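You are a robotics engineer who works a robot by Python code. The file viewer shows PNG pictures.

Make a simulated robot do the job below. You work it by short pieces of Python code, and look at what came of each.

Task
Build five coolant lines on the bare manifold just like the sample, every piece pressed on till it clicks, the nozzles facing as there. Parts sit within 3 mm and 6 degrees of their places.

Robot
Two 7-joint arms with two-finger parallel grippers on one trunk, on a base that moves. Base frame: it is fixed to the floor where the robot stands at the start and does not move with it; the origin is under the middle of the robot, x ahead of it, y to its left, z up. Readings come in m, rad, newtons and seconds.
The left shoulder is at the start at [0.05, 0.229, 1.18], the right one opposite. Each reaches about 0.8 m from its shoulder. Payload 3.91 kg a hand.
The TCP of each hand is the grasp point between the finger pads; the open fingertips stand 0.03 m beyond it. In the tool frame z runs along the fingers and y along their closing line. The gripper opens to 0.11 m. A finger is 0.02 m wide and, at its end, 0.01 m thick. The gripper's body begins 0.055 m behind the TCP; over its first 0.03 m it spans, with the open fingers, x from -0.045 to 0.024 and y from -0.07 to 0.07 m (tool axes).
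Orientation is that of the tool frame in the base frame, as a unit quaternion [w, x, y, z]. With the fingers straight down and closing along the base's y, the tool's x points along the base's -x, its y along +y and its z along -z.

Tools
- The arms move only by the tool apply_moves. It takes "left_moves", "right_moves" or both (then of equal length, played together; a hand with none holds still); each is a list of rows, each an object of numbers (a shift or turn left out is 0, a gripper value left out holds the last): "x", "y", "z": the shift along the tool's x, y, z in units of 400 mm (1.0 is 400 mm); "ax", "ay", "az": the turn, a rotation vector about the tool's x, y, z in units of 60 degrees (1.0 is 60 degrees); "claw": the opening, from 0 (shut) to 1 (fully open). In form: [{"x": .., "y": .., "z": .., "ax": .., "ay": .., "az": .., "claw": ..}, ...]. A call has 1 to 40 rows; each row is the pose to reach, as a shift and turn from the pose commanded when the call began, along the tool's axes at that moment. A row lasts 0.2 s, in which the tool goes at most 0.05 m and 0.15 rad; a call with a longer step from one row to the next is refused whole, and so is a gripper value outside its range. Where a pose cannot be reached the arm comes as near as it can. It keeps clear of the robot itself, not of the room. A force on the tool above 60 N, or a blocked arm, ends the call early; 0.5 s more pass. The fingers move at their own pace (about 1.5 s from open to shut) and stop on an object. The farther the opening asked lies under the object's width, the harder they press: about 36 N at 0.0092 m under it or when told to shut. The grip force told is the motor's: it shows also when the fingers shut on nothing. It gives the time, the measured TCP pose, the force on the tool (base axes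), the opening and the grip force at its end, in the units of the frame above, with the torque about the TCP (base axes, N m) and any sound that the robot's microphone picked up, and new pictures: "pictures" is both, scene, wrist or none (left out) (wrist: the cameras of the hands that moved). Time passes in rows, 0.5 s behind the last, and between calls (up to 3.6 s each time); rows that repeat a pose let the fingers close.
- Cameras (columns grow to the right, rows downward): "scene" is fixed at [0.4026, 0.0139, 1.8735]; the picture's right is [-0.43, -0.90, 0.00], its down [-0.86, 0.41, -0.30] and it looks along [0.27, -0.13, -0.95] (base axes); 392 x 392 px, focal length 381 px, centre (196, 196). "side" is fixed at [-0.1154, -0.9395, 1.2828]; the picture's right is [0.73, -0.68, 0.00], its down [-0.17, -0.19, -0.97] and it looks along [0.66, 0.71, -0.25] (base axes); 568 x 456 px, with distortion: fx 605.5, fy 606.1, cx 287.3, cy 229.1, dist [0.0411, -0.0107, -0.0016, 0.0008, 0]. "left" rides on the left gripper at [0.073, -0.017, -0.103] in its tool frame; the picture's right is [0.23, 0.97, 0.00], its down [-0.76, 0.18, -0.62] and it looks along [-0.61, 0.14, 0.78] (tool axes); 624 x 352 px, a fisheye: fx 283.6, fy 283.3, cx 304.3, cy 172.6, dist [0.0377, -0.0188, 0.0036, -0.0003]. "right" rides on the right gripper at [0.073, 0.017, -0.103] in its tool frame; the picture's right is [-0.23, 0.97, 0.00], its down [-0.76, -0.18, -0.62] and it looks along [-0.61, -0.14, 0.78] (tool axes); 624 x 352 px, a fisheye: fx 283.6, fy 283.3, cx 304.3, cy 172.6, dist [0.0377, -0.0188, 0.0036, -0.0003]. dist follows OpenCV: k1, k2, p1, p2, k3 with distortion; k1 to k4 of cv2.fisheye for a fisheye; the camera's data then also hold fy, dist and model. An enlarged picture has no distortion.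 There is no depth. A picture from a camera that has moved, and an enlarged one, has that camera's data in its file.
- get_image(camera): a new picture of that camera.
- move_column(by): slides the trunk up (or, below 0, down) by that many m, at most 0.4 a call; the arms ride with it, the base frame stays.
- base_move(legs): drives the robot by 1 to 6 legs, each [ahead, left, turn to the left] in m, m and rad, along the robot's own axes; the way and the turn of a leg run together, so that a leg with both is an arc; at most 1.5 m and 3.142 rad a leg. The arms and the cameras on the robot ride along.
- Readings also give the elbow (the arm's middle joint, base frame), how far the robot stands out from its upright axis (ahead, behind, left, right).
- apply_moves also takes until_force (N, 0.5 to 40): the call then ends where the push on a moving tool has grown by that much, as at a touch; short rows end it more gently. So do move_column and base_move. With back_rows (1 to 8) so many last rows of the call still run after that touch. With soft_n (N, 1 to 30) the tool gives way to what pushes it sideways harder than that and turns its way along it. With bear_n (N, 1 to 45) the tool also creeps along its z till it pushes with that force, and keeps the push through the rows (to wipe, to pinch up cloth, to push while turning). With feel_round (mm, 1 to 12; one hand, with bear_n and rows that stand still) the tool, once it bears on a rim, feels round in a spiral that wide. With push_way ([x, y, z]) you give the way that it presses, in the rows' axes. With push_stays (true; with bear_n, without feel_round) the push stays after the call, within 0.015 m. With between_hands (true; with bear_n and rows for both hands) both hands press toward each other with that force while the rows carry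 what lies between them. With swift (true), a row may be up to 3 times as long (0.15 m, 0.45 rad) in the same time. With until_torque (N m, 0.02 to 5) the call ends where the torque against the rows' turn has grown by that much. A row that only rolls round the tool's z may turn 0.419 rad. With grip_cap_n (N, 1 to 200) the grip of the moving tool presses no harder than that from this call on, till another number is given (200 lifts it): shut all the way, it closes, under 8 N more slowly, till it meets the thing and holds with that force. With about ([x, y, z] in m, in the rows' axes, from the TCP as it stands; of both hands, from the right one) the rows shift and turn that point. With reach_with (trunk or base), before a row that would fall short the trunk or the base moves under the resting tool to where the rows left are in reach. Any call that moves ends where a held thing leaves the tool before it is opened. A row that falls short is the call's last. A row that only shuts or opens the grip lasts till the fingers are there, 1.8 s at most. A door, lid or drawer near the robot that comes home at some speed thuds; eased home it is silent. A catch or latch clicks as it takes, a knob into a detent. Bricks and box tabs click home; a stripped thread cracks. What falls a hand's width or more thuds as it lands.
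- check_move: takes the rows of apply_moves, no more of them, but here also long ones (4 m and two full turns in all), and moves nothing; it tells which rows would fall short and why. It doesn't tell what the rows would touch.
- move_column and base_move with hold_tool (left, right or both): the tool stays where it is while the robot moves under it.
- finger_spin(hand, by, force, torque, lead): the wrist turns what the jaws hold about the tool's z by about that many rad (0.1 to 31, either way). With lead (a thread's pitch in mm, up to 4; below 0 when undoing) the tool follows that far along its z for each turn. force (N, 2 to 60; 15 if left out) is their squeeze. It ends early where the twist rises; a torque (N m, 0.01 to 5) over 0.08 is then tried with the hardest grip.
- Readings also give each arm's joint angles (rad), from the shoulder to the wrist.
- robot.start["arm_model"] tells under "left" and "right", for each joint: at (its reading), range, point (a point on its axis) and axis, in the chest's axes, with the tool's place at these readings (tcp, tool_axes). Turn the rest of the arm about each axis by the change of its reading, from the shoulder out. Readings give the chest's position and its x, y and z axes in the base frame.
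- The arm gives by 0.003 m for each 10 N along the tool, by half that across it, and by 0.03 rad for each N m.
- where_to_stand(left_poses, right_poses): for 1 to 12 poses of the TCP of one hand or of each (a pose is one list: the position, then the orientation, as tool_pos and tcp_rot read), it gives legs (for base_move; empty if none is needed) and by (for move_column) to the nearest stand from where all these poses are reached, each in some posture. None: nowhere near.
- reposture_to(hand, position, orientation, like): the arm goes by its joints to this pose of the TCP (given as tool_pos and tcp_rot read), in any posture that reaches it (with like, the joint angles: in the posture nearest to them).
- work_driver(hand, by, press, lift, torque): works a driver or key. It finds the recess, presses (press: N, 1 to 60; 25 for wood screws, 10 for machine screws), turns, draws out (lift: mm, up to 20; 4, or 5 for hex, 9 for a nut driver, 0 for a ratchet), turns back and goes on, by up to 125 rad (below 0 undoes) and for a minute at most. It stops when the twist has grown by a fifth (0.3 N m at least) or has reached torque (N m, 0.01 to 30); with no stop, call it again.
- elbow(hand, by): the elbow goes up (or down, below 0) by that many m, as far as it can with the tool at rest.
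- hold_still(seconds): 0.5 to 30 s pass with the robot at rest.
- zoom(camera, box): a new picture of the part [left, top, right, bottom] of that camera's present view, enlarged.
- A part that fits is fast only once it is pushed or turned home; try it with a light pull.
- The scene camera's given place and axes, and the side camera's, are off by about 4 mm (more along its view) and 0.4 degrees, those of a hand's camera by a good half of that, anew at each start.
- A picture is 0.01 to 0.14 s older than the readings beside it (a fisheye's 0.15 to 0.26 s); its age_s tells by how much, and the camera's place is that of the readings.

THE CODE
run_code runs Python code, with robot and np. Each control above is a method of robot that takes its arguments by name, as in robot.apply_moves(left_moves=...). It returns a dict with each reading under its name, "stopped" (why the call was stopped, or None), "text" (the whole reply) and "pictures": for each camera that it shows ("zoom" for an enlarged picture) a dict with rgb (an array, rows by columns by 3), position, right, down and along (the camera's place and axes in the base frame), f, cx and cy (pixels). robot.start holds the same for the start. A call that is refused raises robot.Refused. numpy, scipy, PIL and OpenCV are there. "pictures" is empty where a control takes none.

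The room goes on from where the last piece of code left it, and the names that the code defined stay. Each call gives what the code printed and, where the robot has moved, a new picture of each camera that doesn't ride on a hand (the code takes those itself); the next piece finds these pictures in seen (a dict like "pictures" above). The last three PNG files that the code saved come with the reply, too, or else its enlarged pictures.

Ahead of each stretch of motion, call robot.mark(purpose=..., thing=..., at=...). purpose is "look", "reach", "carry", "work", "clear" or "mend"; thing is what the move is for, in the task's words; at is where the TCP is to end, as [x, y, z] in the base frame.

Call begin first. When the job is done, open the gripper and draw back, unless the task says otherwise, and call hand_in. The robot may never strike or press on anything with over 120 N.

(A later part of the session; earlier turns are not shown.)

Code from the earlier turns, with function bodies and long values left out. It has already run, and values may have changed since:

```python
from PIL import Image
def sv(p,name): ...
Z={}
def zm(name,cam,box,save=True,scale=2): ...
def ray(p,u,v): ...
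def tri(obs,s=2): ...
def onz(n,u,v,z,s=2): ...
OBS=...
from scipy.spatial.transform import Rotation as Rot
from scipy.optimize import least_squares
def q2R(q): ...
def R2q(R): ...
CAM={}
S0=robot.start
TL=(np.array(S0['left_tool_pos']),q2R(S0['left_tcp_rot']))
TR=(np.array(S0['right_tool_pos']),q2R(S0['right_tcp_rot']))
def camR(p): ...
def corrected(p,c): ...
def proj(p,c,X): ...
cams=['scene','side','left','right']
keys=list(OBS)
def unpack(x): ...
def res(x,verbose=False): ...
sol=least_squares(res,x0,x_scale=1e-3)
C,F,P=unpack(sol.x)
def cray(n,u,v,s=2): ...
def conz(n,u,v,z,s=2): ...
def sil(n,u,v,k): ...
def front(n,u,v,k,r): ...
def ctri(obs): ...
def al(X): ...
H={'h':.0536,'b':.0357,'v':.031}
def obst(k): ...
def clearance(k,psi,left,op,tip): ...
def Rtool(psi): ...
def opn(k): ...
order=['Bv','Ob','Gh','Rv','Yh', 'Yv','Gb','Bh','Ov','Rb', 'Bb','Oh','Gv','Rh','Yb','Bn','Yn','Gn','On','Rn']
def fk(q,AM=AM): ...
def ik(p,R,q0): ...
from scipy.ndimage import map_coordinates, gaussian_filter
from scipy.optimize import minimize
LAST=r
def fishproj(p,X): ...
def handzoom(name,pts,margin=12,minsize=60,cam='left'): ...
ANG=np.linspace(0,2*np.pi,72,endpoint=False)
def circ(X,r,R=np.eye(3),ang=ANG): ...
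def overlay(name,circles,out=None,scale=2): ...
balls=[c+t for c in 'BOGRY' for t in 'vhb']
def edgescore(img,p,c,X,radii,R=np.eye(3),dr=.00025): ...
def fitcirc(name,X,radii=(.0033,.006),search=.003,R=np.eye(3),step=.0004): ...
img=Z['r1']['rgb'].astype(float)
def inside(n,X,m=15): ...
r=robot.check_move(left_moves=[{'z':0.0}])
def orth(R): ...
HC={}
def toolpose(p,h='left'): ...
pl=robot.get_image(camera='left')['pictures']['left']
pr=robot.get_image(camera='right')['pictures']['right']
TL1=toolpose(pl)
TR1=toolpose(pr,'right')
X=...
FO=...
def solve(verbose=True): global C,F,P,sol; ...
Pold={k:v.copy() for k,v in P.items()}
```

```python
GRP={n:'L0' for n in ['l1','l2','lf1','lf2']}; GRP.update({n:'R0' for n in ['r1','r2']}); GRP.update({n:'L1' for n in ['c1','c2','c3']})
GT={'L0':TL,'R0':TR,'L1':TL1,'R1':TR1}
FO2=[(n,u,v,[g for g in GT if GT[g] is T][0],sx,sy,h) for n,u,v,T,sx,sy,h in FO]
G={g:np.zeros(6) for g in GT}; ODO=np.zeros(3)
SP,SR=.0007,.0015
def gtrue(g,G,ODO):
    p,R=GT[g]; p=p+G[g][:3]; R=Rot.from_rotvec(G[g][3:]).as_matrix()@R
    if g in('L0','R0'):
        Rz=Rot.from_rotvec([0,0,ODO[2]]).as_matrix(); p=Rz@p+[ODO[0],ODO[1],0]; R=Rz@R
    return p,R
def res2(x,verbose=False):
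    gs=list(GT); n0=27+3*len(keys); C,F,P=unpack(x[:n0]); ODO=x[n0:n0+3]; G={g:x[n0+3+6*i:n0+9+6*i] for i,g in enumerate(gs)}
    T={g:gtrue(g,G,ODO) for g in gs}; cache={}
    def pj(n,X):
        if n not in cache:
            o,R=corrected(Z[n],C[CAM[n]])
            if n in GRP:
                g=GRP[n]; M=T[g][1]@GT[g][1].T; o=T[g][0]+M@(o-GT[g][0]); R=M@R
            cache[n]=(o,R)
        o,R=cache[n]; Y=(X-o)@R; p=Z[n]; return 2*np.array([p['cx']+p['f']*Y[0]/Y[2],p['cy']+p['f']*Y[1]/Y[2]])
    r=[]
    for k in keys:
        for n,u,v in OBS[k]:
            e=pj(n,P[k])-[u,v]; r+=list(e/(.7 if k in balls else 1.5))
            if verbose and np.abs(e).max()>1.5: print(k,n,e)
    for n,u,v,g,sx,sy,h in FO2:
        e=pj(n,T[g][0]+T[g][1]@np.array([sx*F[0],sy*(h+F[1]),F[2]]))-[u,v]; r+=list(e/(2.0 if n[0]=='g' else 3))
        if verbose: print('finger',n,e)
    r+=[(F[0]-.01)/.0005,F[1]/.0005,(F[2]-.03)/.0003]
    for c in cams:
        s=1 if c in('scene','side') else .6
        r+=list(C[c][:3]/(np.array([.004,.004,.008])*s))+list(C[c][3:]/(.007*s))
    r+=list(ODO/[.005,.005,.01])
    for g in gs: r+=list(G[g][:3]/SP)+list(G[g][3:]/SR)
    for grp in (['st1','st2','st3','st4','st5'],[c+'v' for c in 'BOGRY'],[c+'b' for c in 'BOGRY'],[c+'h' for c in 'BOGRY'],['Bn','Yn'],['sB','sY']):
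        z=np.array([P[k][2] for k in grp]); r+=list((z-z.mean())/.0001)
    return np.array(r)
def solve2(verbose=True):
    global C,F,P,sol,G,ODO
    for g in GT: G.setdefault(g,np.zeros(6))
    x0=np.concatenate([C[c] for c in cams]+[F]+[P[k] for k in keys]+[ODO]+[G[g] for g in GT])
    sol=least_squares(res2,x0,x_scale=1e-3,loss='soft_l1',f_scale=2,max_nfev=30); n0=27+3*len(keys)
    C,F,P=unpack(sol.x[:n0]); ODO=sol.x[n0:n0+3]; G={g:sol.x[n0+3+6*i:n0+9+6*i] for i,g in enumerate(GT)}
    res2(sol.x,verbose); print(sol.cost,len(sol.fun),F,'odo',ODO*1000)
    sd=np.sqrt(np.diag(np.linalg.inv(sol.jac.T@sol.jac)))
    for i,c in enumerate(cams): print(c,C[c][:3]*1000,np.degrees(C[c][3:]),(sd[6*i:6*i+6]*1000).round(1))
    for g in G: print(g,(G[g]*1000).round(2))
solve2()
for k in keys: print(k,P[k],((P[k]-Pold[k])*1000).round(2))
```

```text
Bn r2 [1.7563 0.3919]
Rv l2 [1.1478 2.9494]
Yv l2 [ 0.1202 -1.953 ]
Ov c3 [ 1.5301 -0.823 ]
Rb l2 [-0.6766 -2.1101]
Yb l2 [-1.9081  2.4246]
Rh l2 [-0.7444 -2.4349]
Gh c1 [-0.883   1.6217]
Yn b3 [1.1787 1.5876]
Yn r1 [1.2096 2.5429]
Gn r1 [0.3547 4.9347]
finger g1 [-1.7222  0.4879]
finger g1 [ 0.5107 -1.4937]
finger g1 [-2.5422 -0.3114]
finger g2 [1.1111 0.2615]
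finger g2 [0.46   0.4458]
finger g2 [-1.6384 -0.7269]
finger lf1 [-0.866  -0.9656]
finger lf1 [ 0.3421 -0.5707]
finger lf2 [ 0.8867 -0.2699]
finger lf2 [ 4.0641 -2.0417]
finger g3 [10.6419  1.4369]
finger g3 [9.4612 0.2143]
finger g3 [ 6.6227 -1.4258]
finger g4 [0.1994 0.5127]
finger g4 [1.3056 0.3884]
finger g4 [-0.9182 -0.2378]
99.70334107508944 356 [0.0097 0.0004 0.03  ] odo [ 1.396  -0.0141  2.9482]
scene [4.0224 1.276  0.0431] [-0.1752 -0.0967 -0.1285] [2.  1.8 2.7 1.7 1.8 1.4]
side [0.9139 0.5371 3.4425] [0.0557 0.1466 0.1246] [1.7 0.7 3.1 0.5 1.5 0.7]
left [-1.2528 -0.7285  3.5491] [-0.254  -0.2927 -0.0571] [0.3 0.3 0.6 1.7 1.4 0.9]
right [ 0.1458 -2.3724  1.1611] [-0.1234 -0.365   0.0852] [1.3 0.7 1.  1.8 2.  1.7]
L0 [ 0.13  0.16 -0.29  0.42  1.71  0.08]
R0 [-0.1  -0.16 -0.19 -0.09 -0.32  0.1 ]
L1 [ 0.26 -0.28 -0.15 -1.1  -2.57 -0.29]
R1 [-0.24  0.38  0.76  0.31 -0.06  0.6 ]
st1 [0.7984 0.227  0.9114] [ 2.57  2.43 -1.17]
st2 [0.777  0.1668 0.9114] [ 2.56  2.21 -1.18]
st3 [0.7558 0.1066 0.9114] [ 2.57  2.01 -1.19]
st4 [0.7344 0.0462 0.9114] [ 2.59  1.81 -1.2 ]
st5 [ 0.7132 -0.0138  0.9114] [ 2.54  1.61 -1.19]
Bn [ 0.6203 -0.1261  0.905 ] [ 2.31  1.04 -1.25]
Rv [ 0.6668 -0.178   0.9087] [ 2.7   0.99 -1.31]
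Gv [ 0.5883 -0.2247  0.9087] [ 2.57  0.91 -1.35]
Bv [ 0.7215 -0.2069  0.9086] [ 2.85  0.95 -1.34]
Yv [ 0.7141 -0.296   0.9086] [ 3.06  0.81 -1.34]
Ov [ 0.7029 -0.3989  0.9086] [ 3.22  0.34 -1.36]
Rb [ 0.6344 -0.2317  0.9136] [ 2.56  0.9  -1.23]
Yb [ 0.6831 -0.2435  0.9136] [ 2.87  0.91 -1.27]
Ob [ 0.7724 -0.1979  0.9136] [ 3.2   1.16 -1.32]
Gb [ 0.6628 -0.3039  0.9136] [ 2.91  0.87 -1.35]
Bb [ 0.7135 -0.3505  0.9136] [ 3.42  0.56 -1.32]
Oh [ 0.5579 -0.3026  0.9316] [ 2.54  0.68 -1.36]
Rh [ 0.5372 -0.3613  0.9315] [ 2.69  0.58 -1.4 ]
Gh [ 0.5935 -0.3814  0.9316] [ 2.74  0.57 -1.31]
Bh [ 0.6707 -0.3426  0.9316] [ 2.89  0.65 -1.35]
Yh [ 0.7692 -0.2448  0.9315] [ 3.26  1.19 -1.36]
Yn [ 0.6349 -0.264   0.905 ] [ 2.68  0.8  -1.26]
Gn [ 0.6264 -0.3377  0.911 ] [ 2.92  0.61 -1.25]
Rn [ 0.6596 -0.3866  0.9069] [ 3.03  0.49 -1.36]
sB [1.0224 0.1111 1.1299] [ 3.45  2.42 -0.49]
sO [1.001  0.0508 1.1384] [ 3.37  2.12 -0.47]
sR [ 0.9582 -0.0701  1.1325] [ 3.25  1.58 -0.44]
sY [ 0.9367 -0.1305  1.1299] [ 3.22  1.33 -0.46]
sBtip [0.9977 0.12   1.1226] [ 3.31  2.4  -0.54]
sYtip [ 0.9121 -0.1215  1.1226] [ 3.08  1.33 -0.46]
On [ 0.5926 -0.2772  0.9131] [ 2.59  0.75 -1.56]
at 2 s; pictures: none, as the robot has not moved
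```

```python
L=P['st1']-P['st5']; L[2]=0; L/=np.linalg.norm(L); A=np.array([L[1],-L[0],0]); TH=np.arctan2(A[1],A[0]); UP=np.array([0,0,1.])
ZB=float(np.mean([P[k][2]-H[k[1]]-.0088 for k in balls])); ZHEX=P['st1'][2]-.0089; print(np.degrees(TH),ZB,ZHEX)
def psi_of(R,near=90):
    ps=np.degrees(np.arctan2(-R[1,0],-R[0,0])-TH); return (ps-near+180)%360-180+near
ST={'p':TL1[0].copy(),'R':TL1[1].copy(),'claw':1.0}; ST['psi']=psi_of(ST['R'])
def mkrows(poses):
    p0,R0=ST['p'],ST['R']; rows=[]
    for p,R,cl in poses:
        d=R0.T@(p-p0)/.4; w=Rot.from_matrix(R0.T@R).as_rotvec()/np.radians(60)
        row=dict(x=float(d[0]),y=float(d[1]),z=float(d[2]),ax=float(w[0]),ay=float(w[1]),az=float(w[2]))
        if cl is not None: row['claw']=float(cl)
        rows.append(row)
    return rows
LOG=[]
def brief(r,tag=''):
    R=q2R(r['left_tcp_rot']); extra=[l for l in r['text'].split('\n') if not any(l.startswith(s) for s in('clock','left_','right_','trunk travel','robot x','stands out','chest','at '))]
    print(tag,'t',r['clock'],'pos',np.array(r['left_tool_pos']),'err mm',((np.array(r['left_tool_pos'])-ST['p'])*1000).round(1),'rot mrad',(Rot.from_matrix(R@ST['R'].T).as_rotvec()*1000).round(0),'F',r['left_wrist_force'],'M',r['left_moment'],'w',r['left_grip_width'],r['left_grip_force'],'|',r['stopped'],extra)
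def run(poses,tag='',**kw):
    global LAST
    r=robot.apply_moves(left_moves=mkrows(poses),**kw); LAST=r; LOG.append((tag,r['text']))
    ST['p'],ST['R']=poses[-1][0].copy(),poses[-1][1].copy(); ST['psi']=psi_of(ST['R'],ST['psi'])
    for q in poses:
        if q[2] is not None: ST['claw']=q[2]
    brief(r,tag); return r
def rounded(pts,rad=.04):
    out=[pts[0]]
    for i in range(1,len(pts)-1):
        a,b,c=pts[i-1],pts[i],pts[i+1]; la,lc=np.linalg.norm(b-a),np.linalg.norm(c-b); rr=rad[i-1] if hasattr(rad,'__len__') else rad
        ra=min(rr,la*(1 if i==1 else .5)); rc=min(rr,lc*(1 if i==len(pts)-2 else .5))
        s,e=b+(a-b)/la*ra,b+(c-b)/lc*rc
        out+=[(1-t)**2*s+2*t*(1-t)*b+t*t*e for t in np.linspace(0,1,15)]
    return np.array(out+[pts[-1]])
def plan(pts,psi=None,claw=None,rad=.04,turn=(0,1),clawfrom=0.,vmax=.045,Rend=None,ramp=2.5):
    path=rounded([ST['p']]+[np.asarray(p,float) for p in pts],rad); s=np.r_[0,np.cumsum(np.linalg.norm(np.diff(path,axis=0),axis=1))]
    dpsi=0 if psi is None else psi-ST['psi']
    Rz=lambda a:Rot.from_euler('z',np.radians(a)).as_matrix()
    Rf=Rend if Rend is not None else Rz(dpsi)@ST['R']; tilt=Rot.from_matrix(Rf@(Rz(dpsi)@ST['R']).T).as_rotvec()
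    for n in range(2,41):
        t=np.arange(n)+.5; v=np.minimum(1,np.minimum(t,n-t)/ramp); u=np.cumsum(v)/v.sum()
        w=np.clip((u-turn[0])/(turn[1]-turn[0]),0,1)
        if np.diff(np.r_[0,u]).max()*s[-1]<=vmax and np.diff(np.r_[0,w]).max()*abs(np.radians(dpsi))<=.14: break
    return [(np.array([np.interp(ui*s[-1],s,path[:,j]) for j in range(3)]),Rot.from_rotvec(tilt*wi).as_matrix()@Rz(dpsi*wi)@ST['R'],(claw if claw is not None and ui>=clawfrom else None)) for ui,wi in zip(u,w)]
def fl(v): return [float(x) for x in v]
NAME={k:{'B':'blue','O':'orange','G':'green','R':'red','Y':'yellow'}[k[0]]+' '+{'v':'ringed piece','h':'hose piece','b':'banded piece','n':'nozzle'}[k[1]] for k in order}
hov=np.r_[P['Bv'][:2],ZB+.03+.065]
poses=plan([hov+[0,0,.05],hov],psi=70,claw=.042/.11,Rend=Rtool(70),turn=(0,.9))
print(len(poses),robot.check_move(left_moves=mkrows(poses))['text'])
robot.mark(purpose='reach',thing=NAME['Bv'],at=fl(np.r_[P['Bv'][:2],ZB+.04]))
r=run(poses,'hover'); print(r['text'])
```

```text
-19.47310414149663 0.8690376199312039 0.9025127557240059
13 every row is in reach
hover t 5.1 pos [ 0.7217 -0.2084  0.9647] err mm [ 0.2 -1.5  0.7] rot mrad [-1.  2.  3.] F [-0.1, 0.0, 0.6] M [-0.02, 0.0, 0.01] w 0.0423 0.0 | None ["left joints allow a turn about the tool's z of: [1.92, -4.014]"]
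clock: 5.1
left_tool_pos: [0.7217, -0.2084, 0.9647]
left_tcp_rot: [-0.001, -0.428, 0.904, 0.0]
left_wrist_force: [-0.1, 0.0, 0.6]
left_moment: [-0.02, 0.0, 0.01]
left_grip_width: 0.0423
left_grip_force: 0.0
left_joint angles: [1.536, 0.668, -1.6, 1.614, -1.597, 1.522, -0.97]
left_elbow: [0.6187, 0.0713, 1.1724]
right_tool_pos: [0.4758, -0.6006, 1.1895]
right_tcp_rot: [0.001, 0.17, 0.985, 0.0]
right_wrist_force: [1.2, 0.5, -0.6]
right_moment: [-0.03, -0.02, -0.02]
right_grip_width: 0.1098
right_grip_force: 0.0
right_joint angles: [-0.332, 2.36, 0.6, 1.84, -0.827, 1.496, -2.529]
right_elbow: [0.1836, -0.667, 1.3878]
left joints allow a turn about the tool's z of: [1.92, -4.014]
trunk travel left (down, up): [-0.4, 0.103]
robot x, y, heading: [0.1964, -0.207, -0.34]
stands out: [0.557, 0.295, 0.468, 0.514]
chest position: [0.1976, -0.2052, 1.1795]
chest axes: [[0.9425, -0.3341, 0.0], [0.3341, 0.9425, 0.0], [0.0, 0.0, 1.0]]
at 5 s; pictures: scene, side
```

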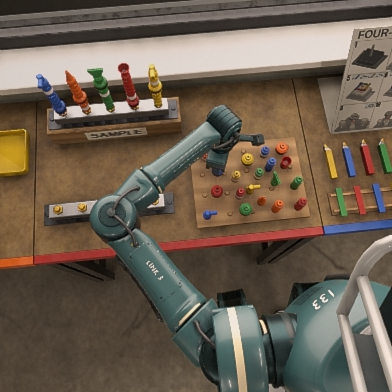

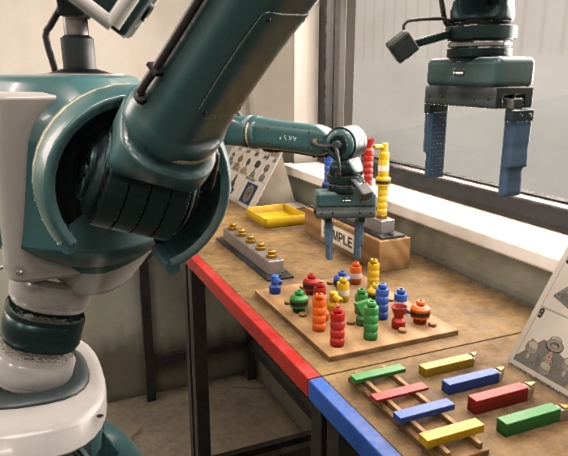

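```python
pl=robot.get_image(camera='left')['pictures']['left']; TL2=toolpose(pl); print(TL2[0],np.array(R2q(TL2[1])))
Image.fromarray(pl['rgb']).resize((1248,704),Image.BICUBIC).save('left.png')
fc=[TL2[0]+TL2[1]@np.array([sx*.01,sy*.0215,.03]) for sx in(1,-1) for sy in(1,-1)]
handzoom('d1',fc+[P['Bv']],margin=8)
overlay('d1',[circ(P[k],.006,ang=ANG[::3]) for k in balls]+[np.array([TL2[0]+TL2[1]@np.array([sx*F[0],sy*(.0423/2+F[1]),F[2]]) for sx in(1,-1) for sy in(1,-1)])])
zm('g5','side',[300,225,394,301]); CAM['g5']='side'
```

```text
[ 0.7223 -0.2082  0.9639] [-0.0008 -0.428   0.9038  0.0019]
g5 5.97 times; it has an f, cx and cy of its own (453, 568, 3) 3612.8 -71.7 24.5
at 5 s; pictures: left.png, d1.png, g5.png
```

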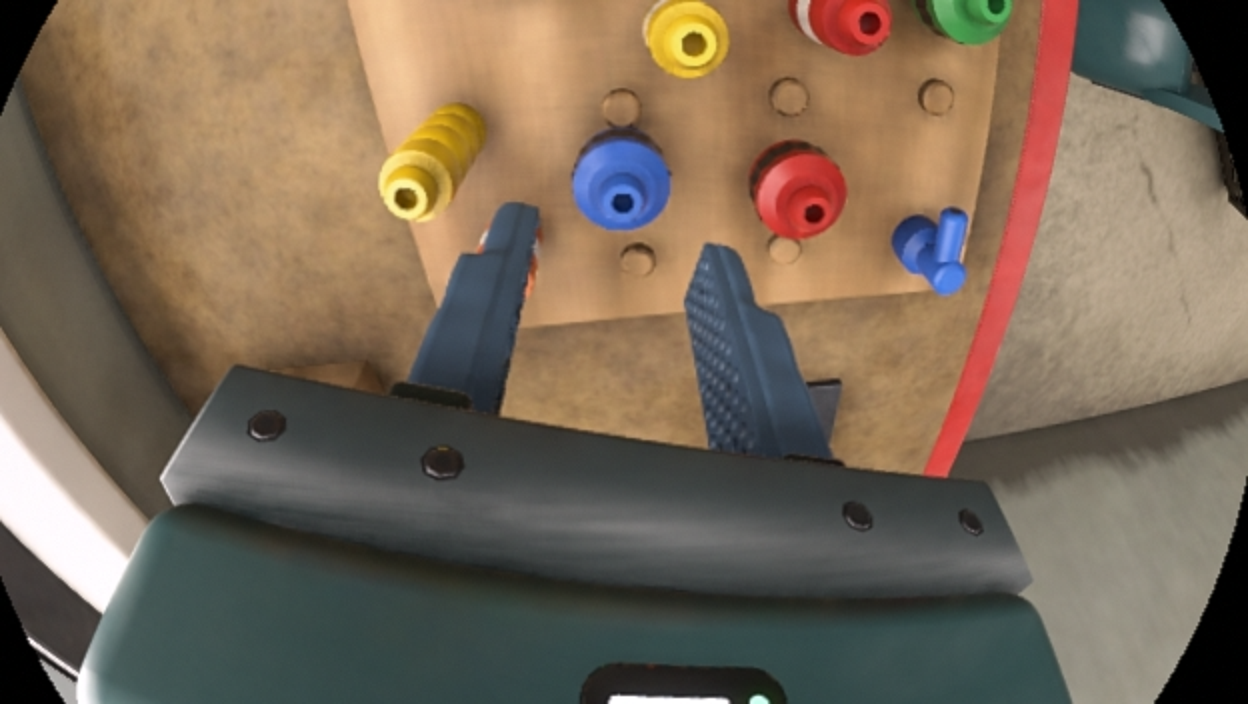

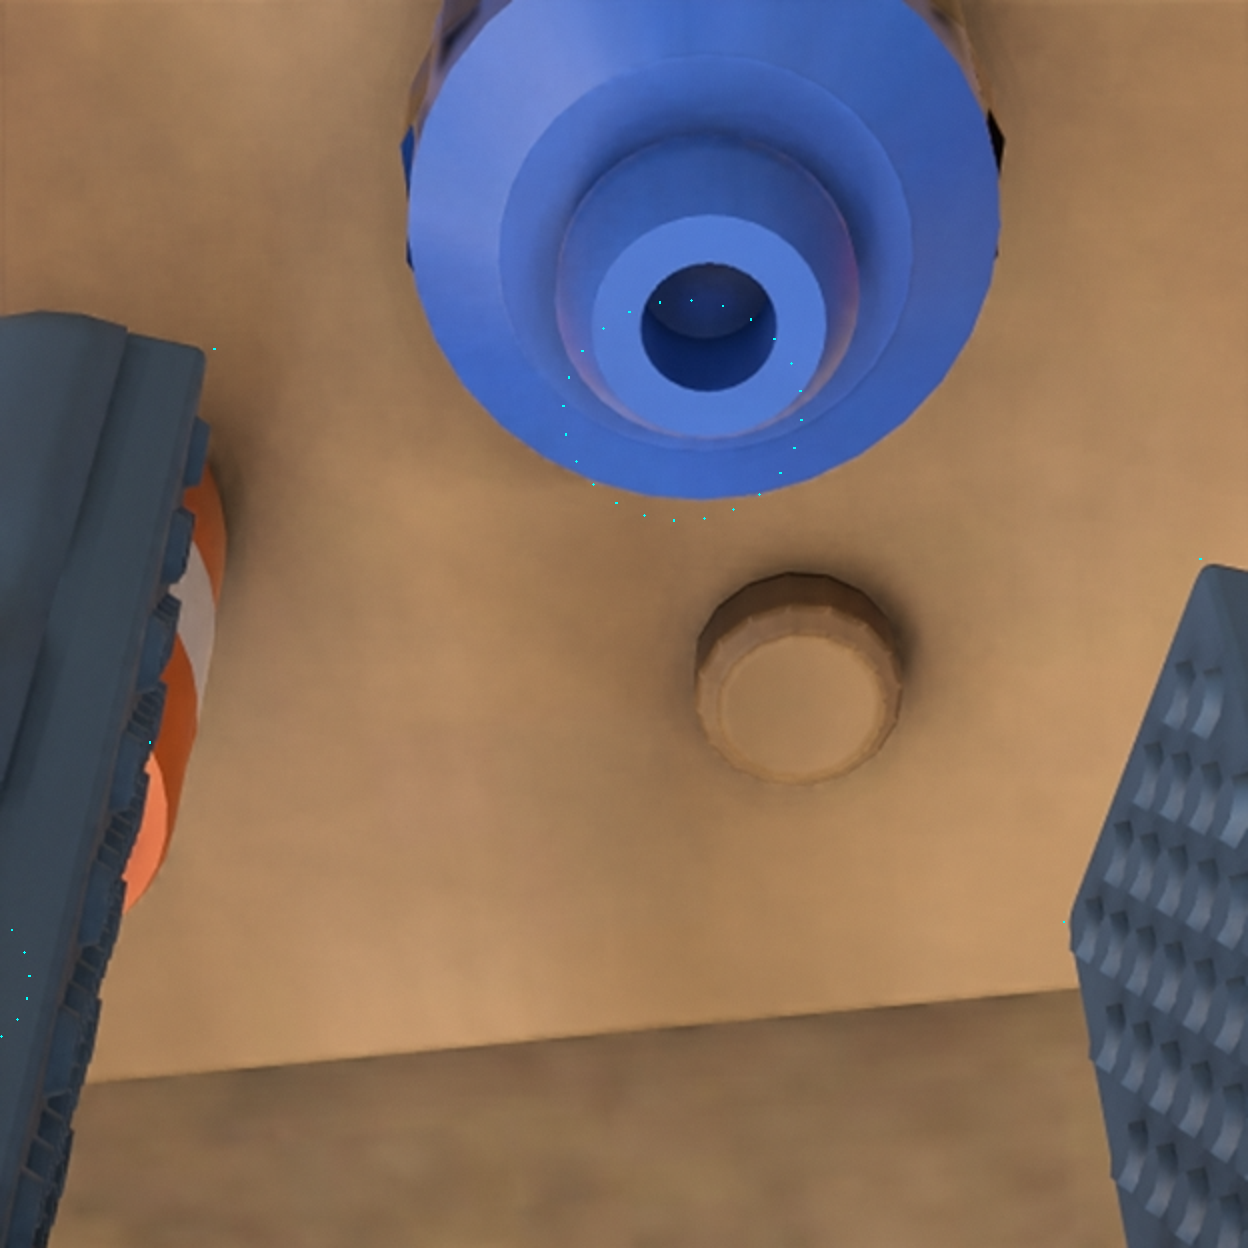

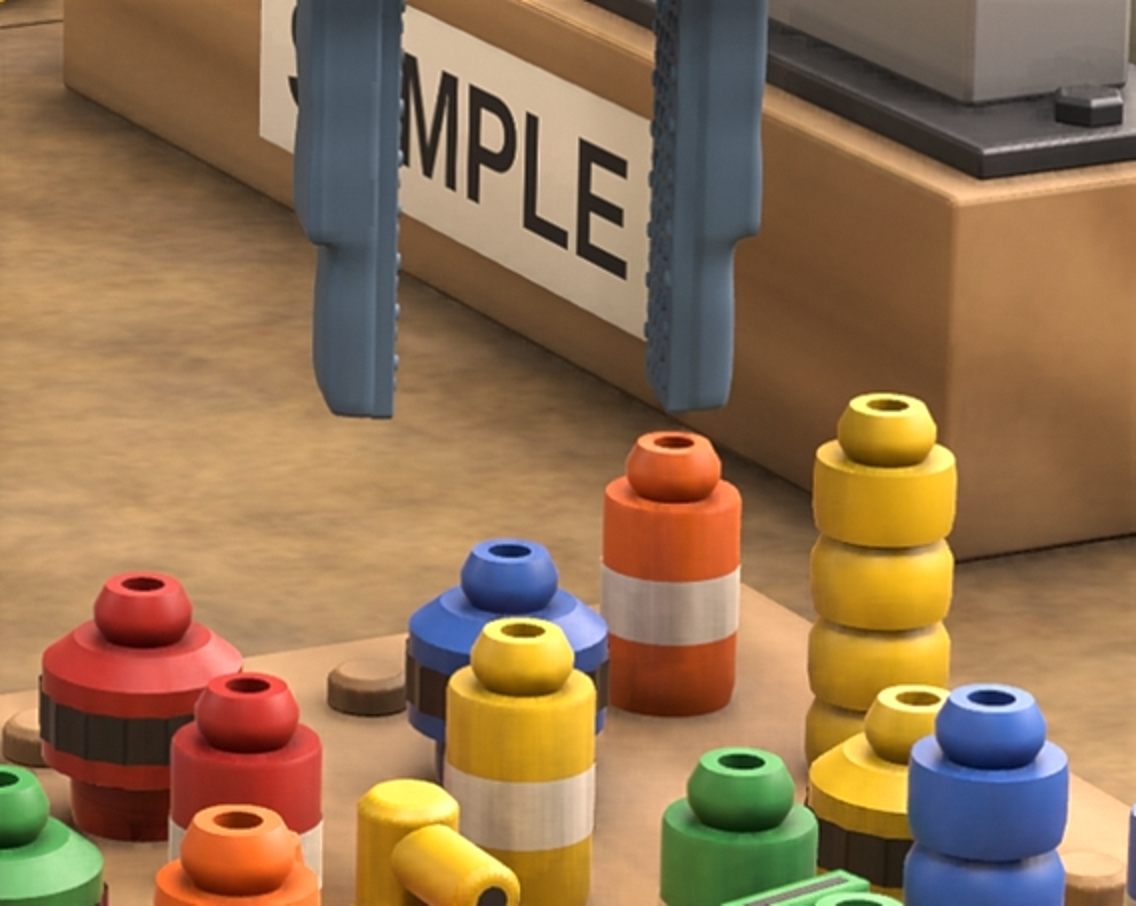

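```python
handzoom('d2',[P[k] for k in ['Bv','Rv','Yh','Yb']],margin=25)
handzoom('d3',[P[k] for k in ['Rv','Bn','Rb']],margin=20)
GT['L2']=TL2
for n in ['d1','d2','d3']: GRP[n]='L2'
off=-TL2[1][:,0]*-0.004
for n in ['d1','d2','d3']:
    for k in balls:
        if inside(n,P[k]+off,25) and k!='Ob':
            X,sc=fitcirc(n,P[k]+off,search=.003,radii=(.00335,.006),step=.0003); print(n,k,(TL2[1].T@(X-P[k])*1000).round(2),round(sc,1))
            if sc>14: OBS[k].append((n,*(proj(Z[n],C['left'],X)*2)))
overlay('d2',[circ(P[k],.006,ang=ANG[::3]) for k in balls]); overlay('d3',[circ(P[k],.006,ang=ANG[::3]) for k in balls])
```

```text
d1 Bv [4.63 0.17 0.  ] 18.1
d2 Bv [4.61 0.24 0.  ] 17.0
d2 Rv [ 3.95 -1.64 -0.01] 15.2
d2 Yh [5.62 2.31 0.01] 21.9
d2 Yb [ 3.17 -0.02  0.  ] 19.8
d3 Gv [ 1.26 -2.81 -0.01] 16.2
d3 Rv [ 3.94 -1.67 -0.01] 14.8
d3 Rb [ 2.24 -1.49 -0.01] 16.0
at 5 s; pictures: d2.png, d3.png
```

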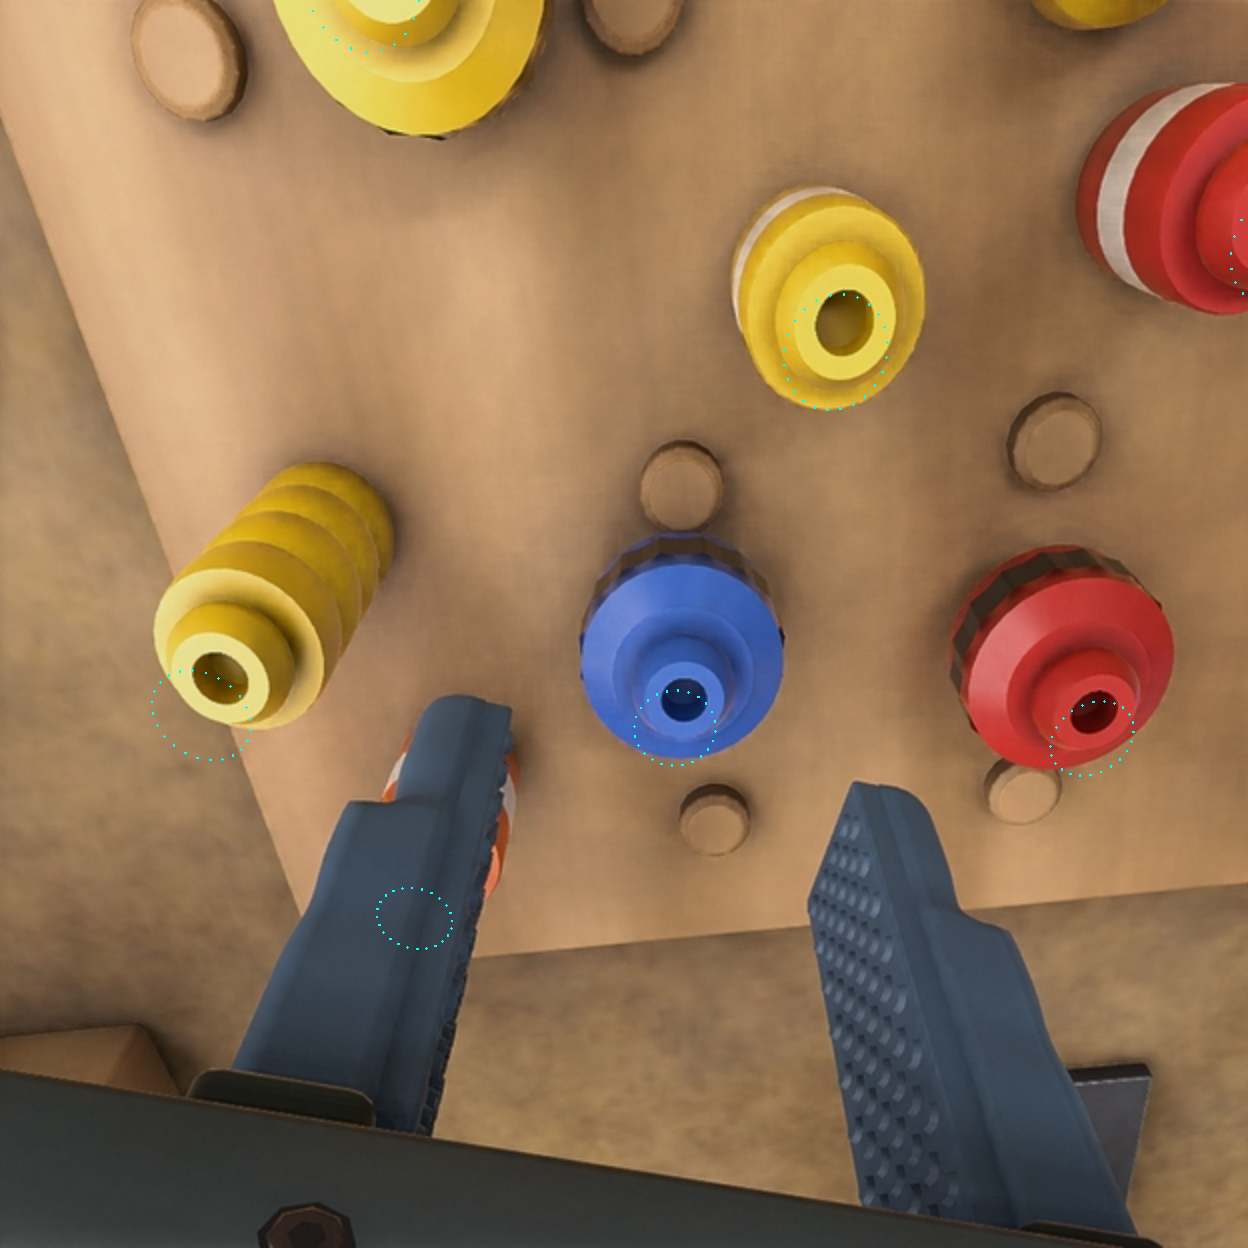

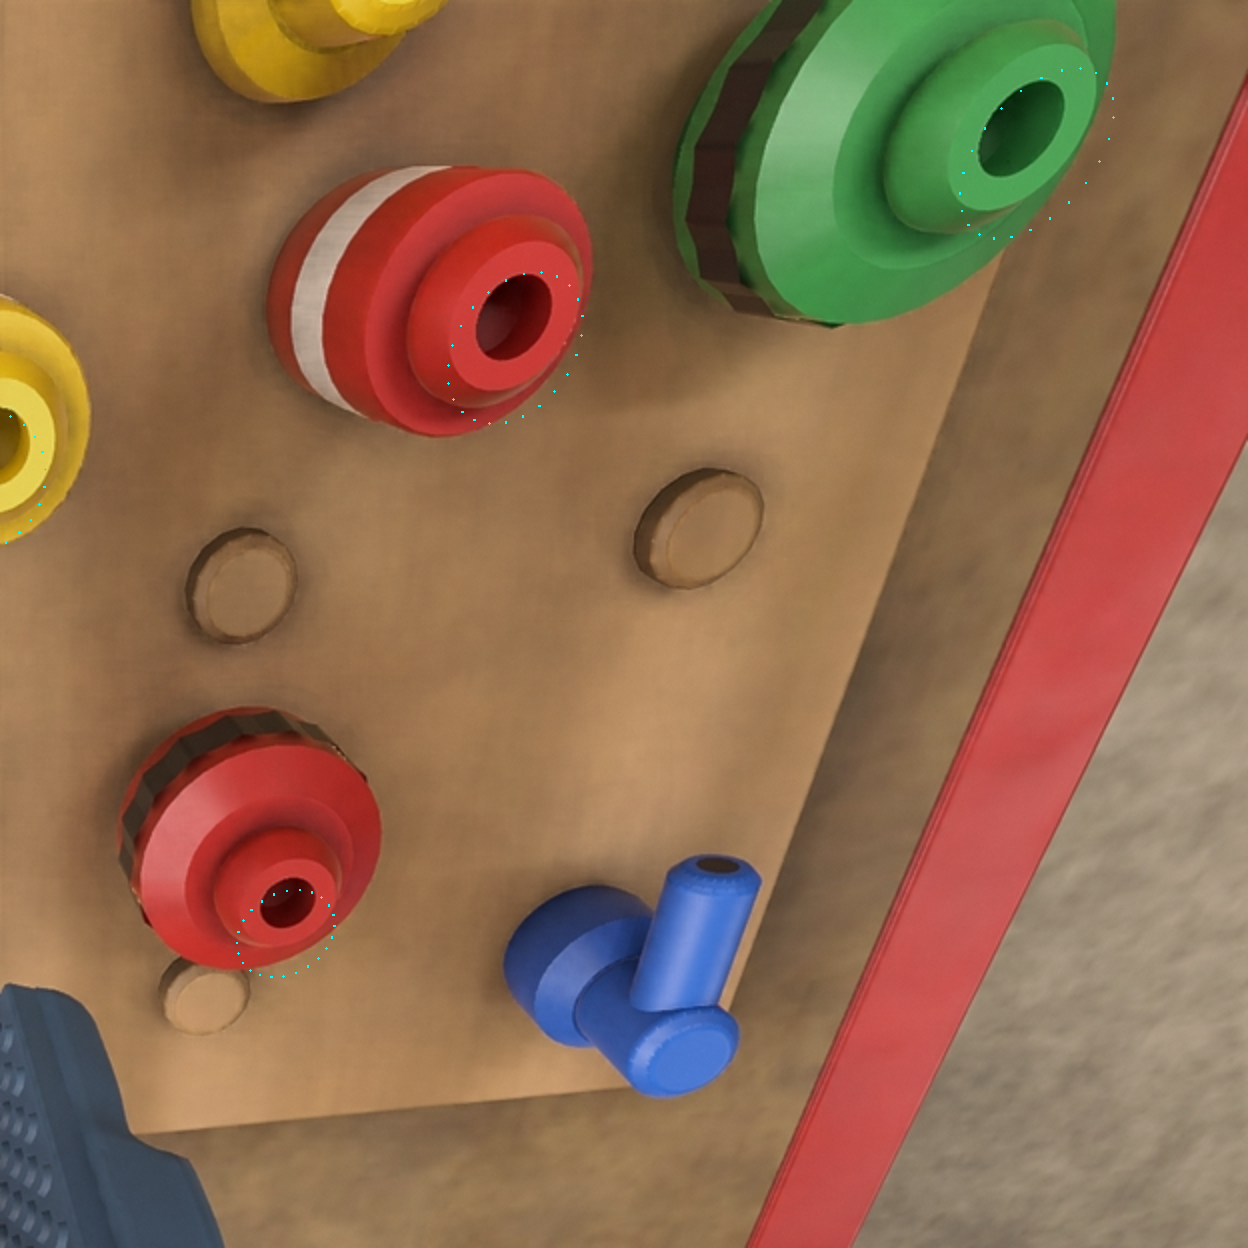

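```python
FO2+=[('d1',206,349,'L2',1,-1,.02115),('d1',1207,562,'L2',1,1,.02115),('d1',1068,930,'L2',-1,1,.02115),('g5',392,419,'L2',1,1,.02115),('g5',668,414,'L2',1,-1,.02115)]
OBS['Bn'].append(('d3',690,1056))
FO2=[f for f in FO2 if f[0] not in('g3','g4')]
OBS={k:[o for o in v if not(o[0]=='l2' and k in('Rv','Yv','Rb','Yb','Rh')) and not(k=='Gn' and o[0]=='r1')] for k,v in OBS.items()}
for SP,SR in ((.0007,.0015),(.004,.006)):
    solve2(SP>.001); print(P['Bv'],P['st1'])
    T=gtrue('L2',G,ODO); print('Bv in tool',T[1].T@(P['Bv']-T[0])*1000)
```

```text
81.83533730567586 366 [0.0099 0.0011 0.03  ] odo [ 0.6839  0.622  -0.0817]
scene [4.2715 0.9472 3.0024] [-0.2834  0.0271 -0.1308] [2.  1.8 2.5 1.7 1.7 1.4]
side [-0.4055  0.1901  7.3086] [0.0658 0.1496 0.091 ] [1.7 0.8 3.2 0.5 1.4 0.7]
left [-1.9447  0.2962  1.5872] [ 0.0406 -0.0365 -0.0218] [0.2 0.3 0.5 1.4 1.4 0.9]
right [-0.9887 -2.051   1.3131] [-0.0725 -0.1184 -0.0609] [1.1 0.7 0.9 1.8 1.9 1.7]
L0 [-0.12 -0.01 -0.14 -1.01 -1.61  0.73]
R0 [ 0.13  0.02 -0.01 -0.7  -0.19 -0.98]
L1 [ 0.3  -1.96 -1.82  0.57  0.71 -1.77]
R1 [ 0.  0.  0.  0. -0.  0.]
L2 [-0.26  2.18  3.83  0.    0.71  1.17]
[ 0.7182 -0.2077  0.9105] [0.7947 0.2238 0.9131]
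Bv in tool [ 3.7496  1.6175 57.1912]
st5 m3 [-4.6638  0.4835]
st5 l1 [-1.6137 -1.652 ]
Bn b3 [2.6906 0.006 ]
Bn d3 [0.0062 2.9393]
Yn r1 [1.1988 2.5401]
finger g1 [-3.417   1.4429]
finger g1 [ 1.3936 -1.2097]
finger g1 [1.8545 1.9418]
finger g2 [-2.7656 -0.0023]
finger g2 [ 0.6349 -0.0908]
finger g2 [1.5989 0.2308]
finger lf1 [ 1.4233 -0.9118]
finger lf1 [0.3601 1.6044]
finger lf2 [-4.2682  0.8109]
finger lf2 [-0.9817  0.1245]
finger d1 [ 1.1929 -1.328 ]
finger d1 [ 0.4996 -0.2137]
finger d1 [ 1.7667 -4.2671]
finger g5 [ -1.6876 -13.4153]
finger g5 [  1.5487 -13.28  ]
60.526862801776375 366 [0.0099 0.001  0.03  ] odo [ 1.1319  0.6434 -1.366 ]
scene [4.5292 0.747  6.73  ] [-0.2904  0.033  -0.1382] [2.7 2.4 3.5 1.7 1.9 2.4]
side [-0.3802 -0.425  12.6346] [0.0724 0.143  0.0804] [2.8 1.9 4.3 0.6 2.5 0.9]
left [-2.0742  0.2605  1.7585] [ 0.0407  0.0092 -0.009 ] [0.4 0.4 0.5 2.6 2.1 1.1]
right [-1.3357 -1.8938  2.1181] [ 0.0036  0.0921 -0.1821] [2.  0.9 1.1 3.3 2.8 2.5]
L0 [-0.13 -0.54  0.05 -0.97 -2.35  2.07]
R0 [ 0.86  0.96 -0.03 -2.4  -1.22 -3.49]
L1 [ 0.48 -1.66 -2.02  1.7   2.02 -1.76]
R1 [ 0.  0.  0.  0.  0. -0.]
L2 [-0.73  2.72  4.4  -0.07  1.42  1.56]
[ 0.7175 -0.2075  0.9118] [0.7936 0.2218 0.9144]
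Bv in tool [ 4.046   1.5433 56.4893]
at 5 s; pictures: none, as the robot has not moved
```

```python
r=robot.hold_still(seconds=0.5); brief(r); print(r['chest position'],r['robot x, y, heading'],r['left_joint angles'])
z=robot.get_image(camera='left'); print(z['text']); pl=z['pictures']['left']; T3=toolpose(pl); print(T3[0],TL2[0],Rot.from_matrix(T3[1]@TL2[1].T).as_rotvec()*1000,pl['age_s'])
handzoom('e1',fc+[Pold['Bv']],margin=8)
for n in ['d1','e1']:
    X,sc=fitcirc(n,P['Bv'],search=.006,radii=(.00335,.006),step=.0003); T=toolpose(Z[n]); print(n,T[1].T@(X-T[0])*1000,sc,Z[n]['f'],Z[n]['cx'],Z[n]['cy'])
zm('g6','side',[300,225,394,301]); CAM['g6']='side'
```

```text
t 5.6 pos [ 0.7216 -0.2087  0.9651] err mm [ 0.1 -1.8  1.1] rot mrad [-4.  3.  1.] F [0.4, -0.1, -0.8] M [-0.01, 0.05, -0.01] w 0.0423 0.1 | None []
[0.1976, -0.2052, 1.1795] [0.1964, -0.207, -0.34] [1.536, 0.668, -1.6, 1.616, -1.597, 1.522, -0.97]
taken
[ 0.7221 -0.2084  0.9644] [ 0.7223 -0.2082  0.9639] [-0.564  -0.294  -1.5634] 0.215
d1 [ 5.9331  0.964  52.0786] 17.362531043014165 1676.7 310.7 591.6
e1 [ 2.9872  1.0266 52.5508] 19.005020042295524 1676.7 310.7 591.6
g6 5.97 times; it has an f, cx and cy of its own (453, 568, 3) 3612.8 -71.7 24.5
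at 6 s; pictures: scene, side, g6.png
```

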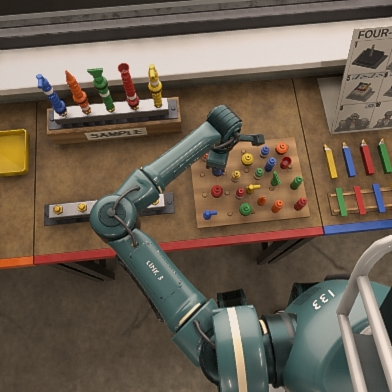

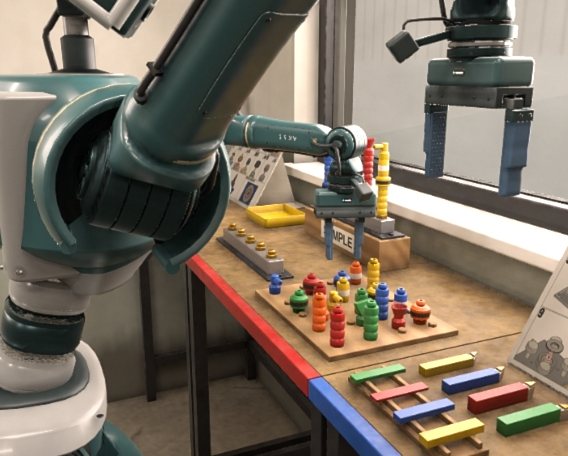

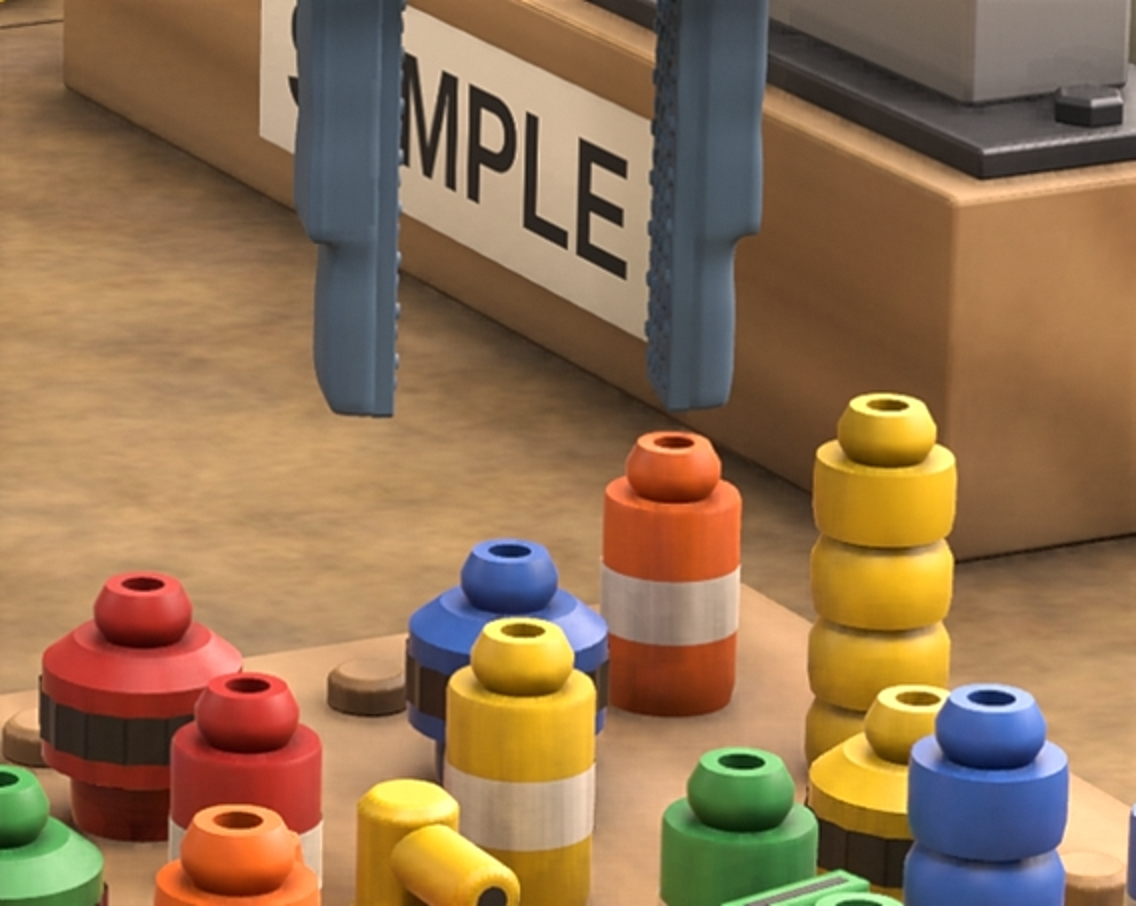

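```python
handzoom('e2',[P[k] for k in ['Bv','Rv','Yh','Yb']],margin=25)
handzoom('e3',[P[k] for k in ['Rv','Bn','Rb']],margin=20)
GT['L3']=T3
for n in ['e1','e2','e3']: GRP[n]='L3'
for n in ['e1','e2','e3']:
    for k in balls:
        if inside(n,P[k],25) and k!='Ob':
            X,sc=fitcirc(n,P[k],search=.004,radii=(.00335,.006),step=.0003); print(n,k,(T3[1].T@(X-P[k])*1000).round(2),round(sc,1))
            if sc>14: OBS[k].append((n,*(proj(Z[n],C['left'],X)*2)))
FO2=[f for f in FO2 if f[0]!='g5']+[('g6',392,417,'L3',1,1,.02115),('g6',668,412,'L3',1,-1,.02115)]
import inspect
SPg={'L1':.005,'L2':.005}
src_old=res2
def res2(x,verbose=False):
    r=src_old(x,verbose); gs=list(GT); ng=len(gs); tail=5*4+4
    for i,g in enumerate(gs):
        if g in SPg:
            j=len(r)-tail-6*(ng-i); r[j:j+3]*=SP/SPg[g]; r[j+3:j+6]*=SR/.005
    return r
SP,SR=.0004,.0012
solve2(True); print(P['Bv'],P['st1'])
T=gtrue('L3',G,ODO); print('Bv in tool',T[1].T@(P['Bv']-T[0])*1000)
```

```text
e1 Bv [ 0.81 -2.91 -0.01] 19.0
e2 Bv [ 0.78 -2.84 -0.01] 17.9
e2 Rv [ 0.75 -2.99 -0.01] 15.9
e2 Yh [ 0.91 -2.71 -0.01] 23.9
e2 Yb [ 0.69 -2.92 -0.01] 21.3
e3 Gv [ 0.59 -3.02 -0.01] 17.6
e3 Rv [ 0.76 -2.98 -0.01] 15.5
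e3 Rb [ 0.64 -2.98 -0.01] 17.2
st5 m3 [-1.586  1.308]
Bn b3 [ 2.4414 -0.0327]
Bn d3 [0.137  3.0366]
Yn r1 [1.1943 2.5184]
finger g1 [-1.6603  0.6976]
finger g1 [ 1.6332 -1.625 ]
finger g1 [-0.1381  0.2812]
finger g2 [-0.5309 -0.0025]
finger g2 [0.1205 0.1615]
finger g2 [-0.0332 -0.0359]
finger lf1 [-0.5865 -0.2645]
finger lf1 [-0.4889  1.7838]
finger lf2 [-1.5113  1.6637]
finger lf2 [1.5398 1.0949]
finger d1 [ 1.374  -0.5215]
finger d1 [-0.8562 -0.0447]
finger d1 [ 0.8007 -4.055 ]
finger g6 [1.0602 0.7055]
finger g6 [-0.0267  0.4991]
30.547353652936472 388 [0.0098 0.0009 0.03  ] odo [0.319  0.0633 1.2711]
scene [ 4.124   0.3945 -2.0388] [-0.264   0.0146 -0.0736] [1.8 1.7 1.9 1.6 1.7 1.4]
side [-0.4799  1.0279  0.2394] [0.0664 0.209  0.1123] [1.7 0.7 2.3 0.5 1.4 0.7]
left [-1.5607 -0.0951  2.2346] [-0.0558 -0.1694 -0.0463] [0.2 0.3 0.4 1.4 1.3 0.8]
right [-1.9237 -2.1536 -0.0507] [-0.0825 -0.2289  0.066 ] [1.  0.6 0.8 1.6 1.7 1.4]
L0 [-0.07  0.12 -0.15 -0.27 -0.66 -0.03]
R0 [ 0.07 -0.12 -0.   -0.16 -0.19 -0.27]
L1 [ 0.75 -4.01 -0.65  5.19  2.26 -1.36]
R1 [ 0.  0.  0.  0. -0.  0.]
L2 [ 1.06  0.44  4.37 -0.71  1.09  1.06]
L3 [ 0.01  0.05  0.14 -0.36  0.09 -0.01]
[ 0.7199 -0.2086  0.9089] [0.7973 0.2258 0.9116]
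Bv in tool [ 1.5674  1.3788 55.5548]
at 6 s; pictures: 065_zoom.png, 067_zoom.png
```

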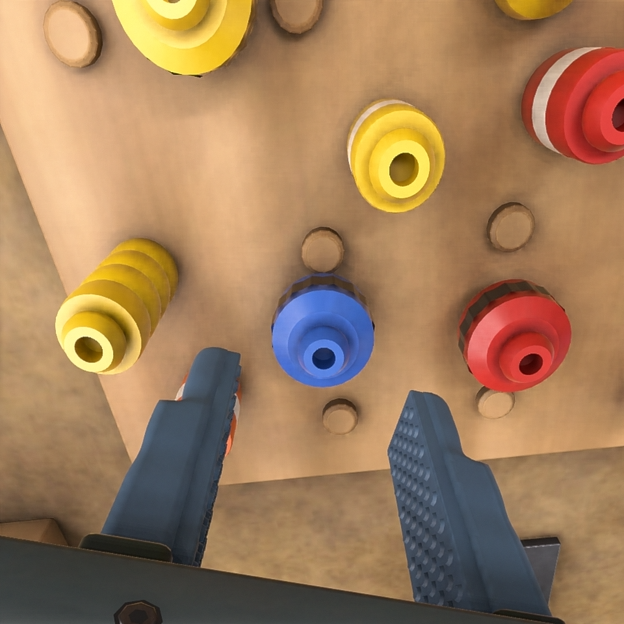

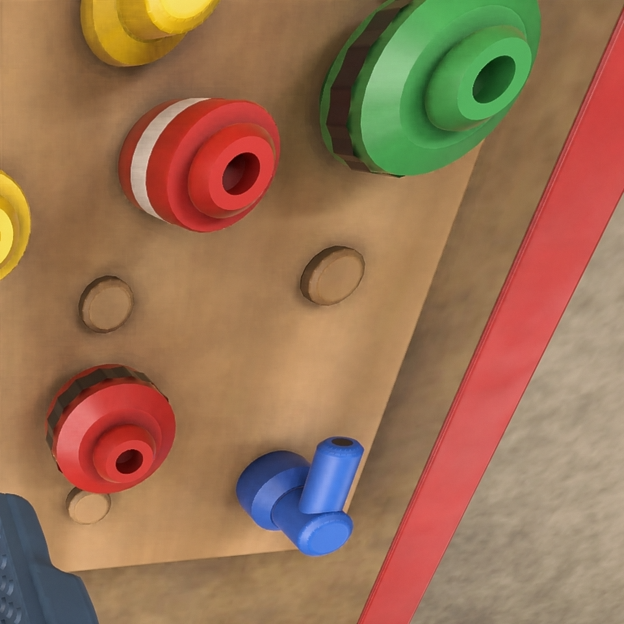

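```python
L=P['st1']-P['st5']; L[2]=0; L/=np.linalg.norm(L); A=np.array([L[1],-L[0],0]); TH=np.arctan2(A[1],A[0])
ZB=float(np.mean([P[k][2]-H[k[1]]-.0088 for k in balls])); ZHEX=P['st1'][2]-.0089; print(np.degrees(TH),ZB,ZHEX)
def now():
    return toolpose(robot.get_image(camera='left')['pictures']['left'])
def sync(rot=True):
    T=now(); ST['p']=T[0].copy()
    if rot: ST['R']=T[1].copy()
    ST['psi']=psi_of(ST['R'],ST['psi']); return T
sync()
g=np.r_[P['Bv'][:2],ZB+.040]
poses=plan([np.r_[g[:2],ST['p'][2]-.012],g],rad=.008,Rend=Rtool(70),turn=(0,.4),vmax=.02,ramp=2)
poses+=[(poses[-1][0],poses[-1][1],None),(poses[-1][0],poses[-1][1],0.0)]
robot.mark(purpose='reach',thing=NAME['Bv'],at=fl(g))
r=run(poses,'grasp')
T=now(); print(T[0]-g)
def held(name,ztool,T=None,search=.003):
    T=now(); X0=T[0]+T[1]@np.array([0,0,ztool]); handzoom(name,[X0+T[1]@np.array([sx*.016,sy*.016,0]) for sx in(1,-1) for sy in(1,-1)],margin=4)
    T=toolpose(Z[name]); X,sc=fitcirc(name,X0,search=search,radii=(.00335,.006),R=T[1],step=.0003); return T[1].T@(X-T[0]),sc,X
d,sc,X=held('h1',T[0][2]-P['Bv'][2]); print(d*1000,sc,(X-P['Bv'])*1000)
overlay('h1',[circ(X,.006,ang=ANG[::3])],scale=1.3)
zm('g7','side',[300,245,394,321]); CAM['g7']='side'
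```

```text
-19.532576793789406 0.8693731716297148 0.9026863827186931
grasp t 7.4 pos [ 0.7224 -0.2088  0.9084] err mm [ 2.5 -0.2 -1. ] rot mrad [-4. -2.  2.] F [1.2, 0.7, -0.5] M [0.01, -0.03, -0.01] w 0.0304 36.3 | None ["left joints allow a turn about the tool's z of: [1.92, -4.014]"]
[ 0.0011  0.0003 -0.0001]
[0.585  0.0472 0.3202] 14.762949123563823 [ 0.696  -0.129   0.0001]
g7 5.97 times; it has an f, cx and cy of its own (453, 568, 3) 3616.7 -72.1 -95.0
at 7 s; pictures: scene, side, h1.png, g7.png
```

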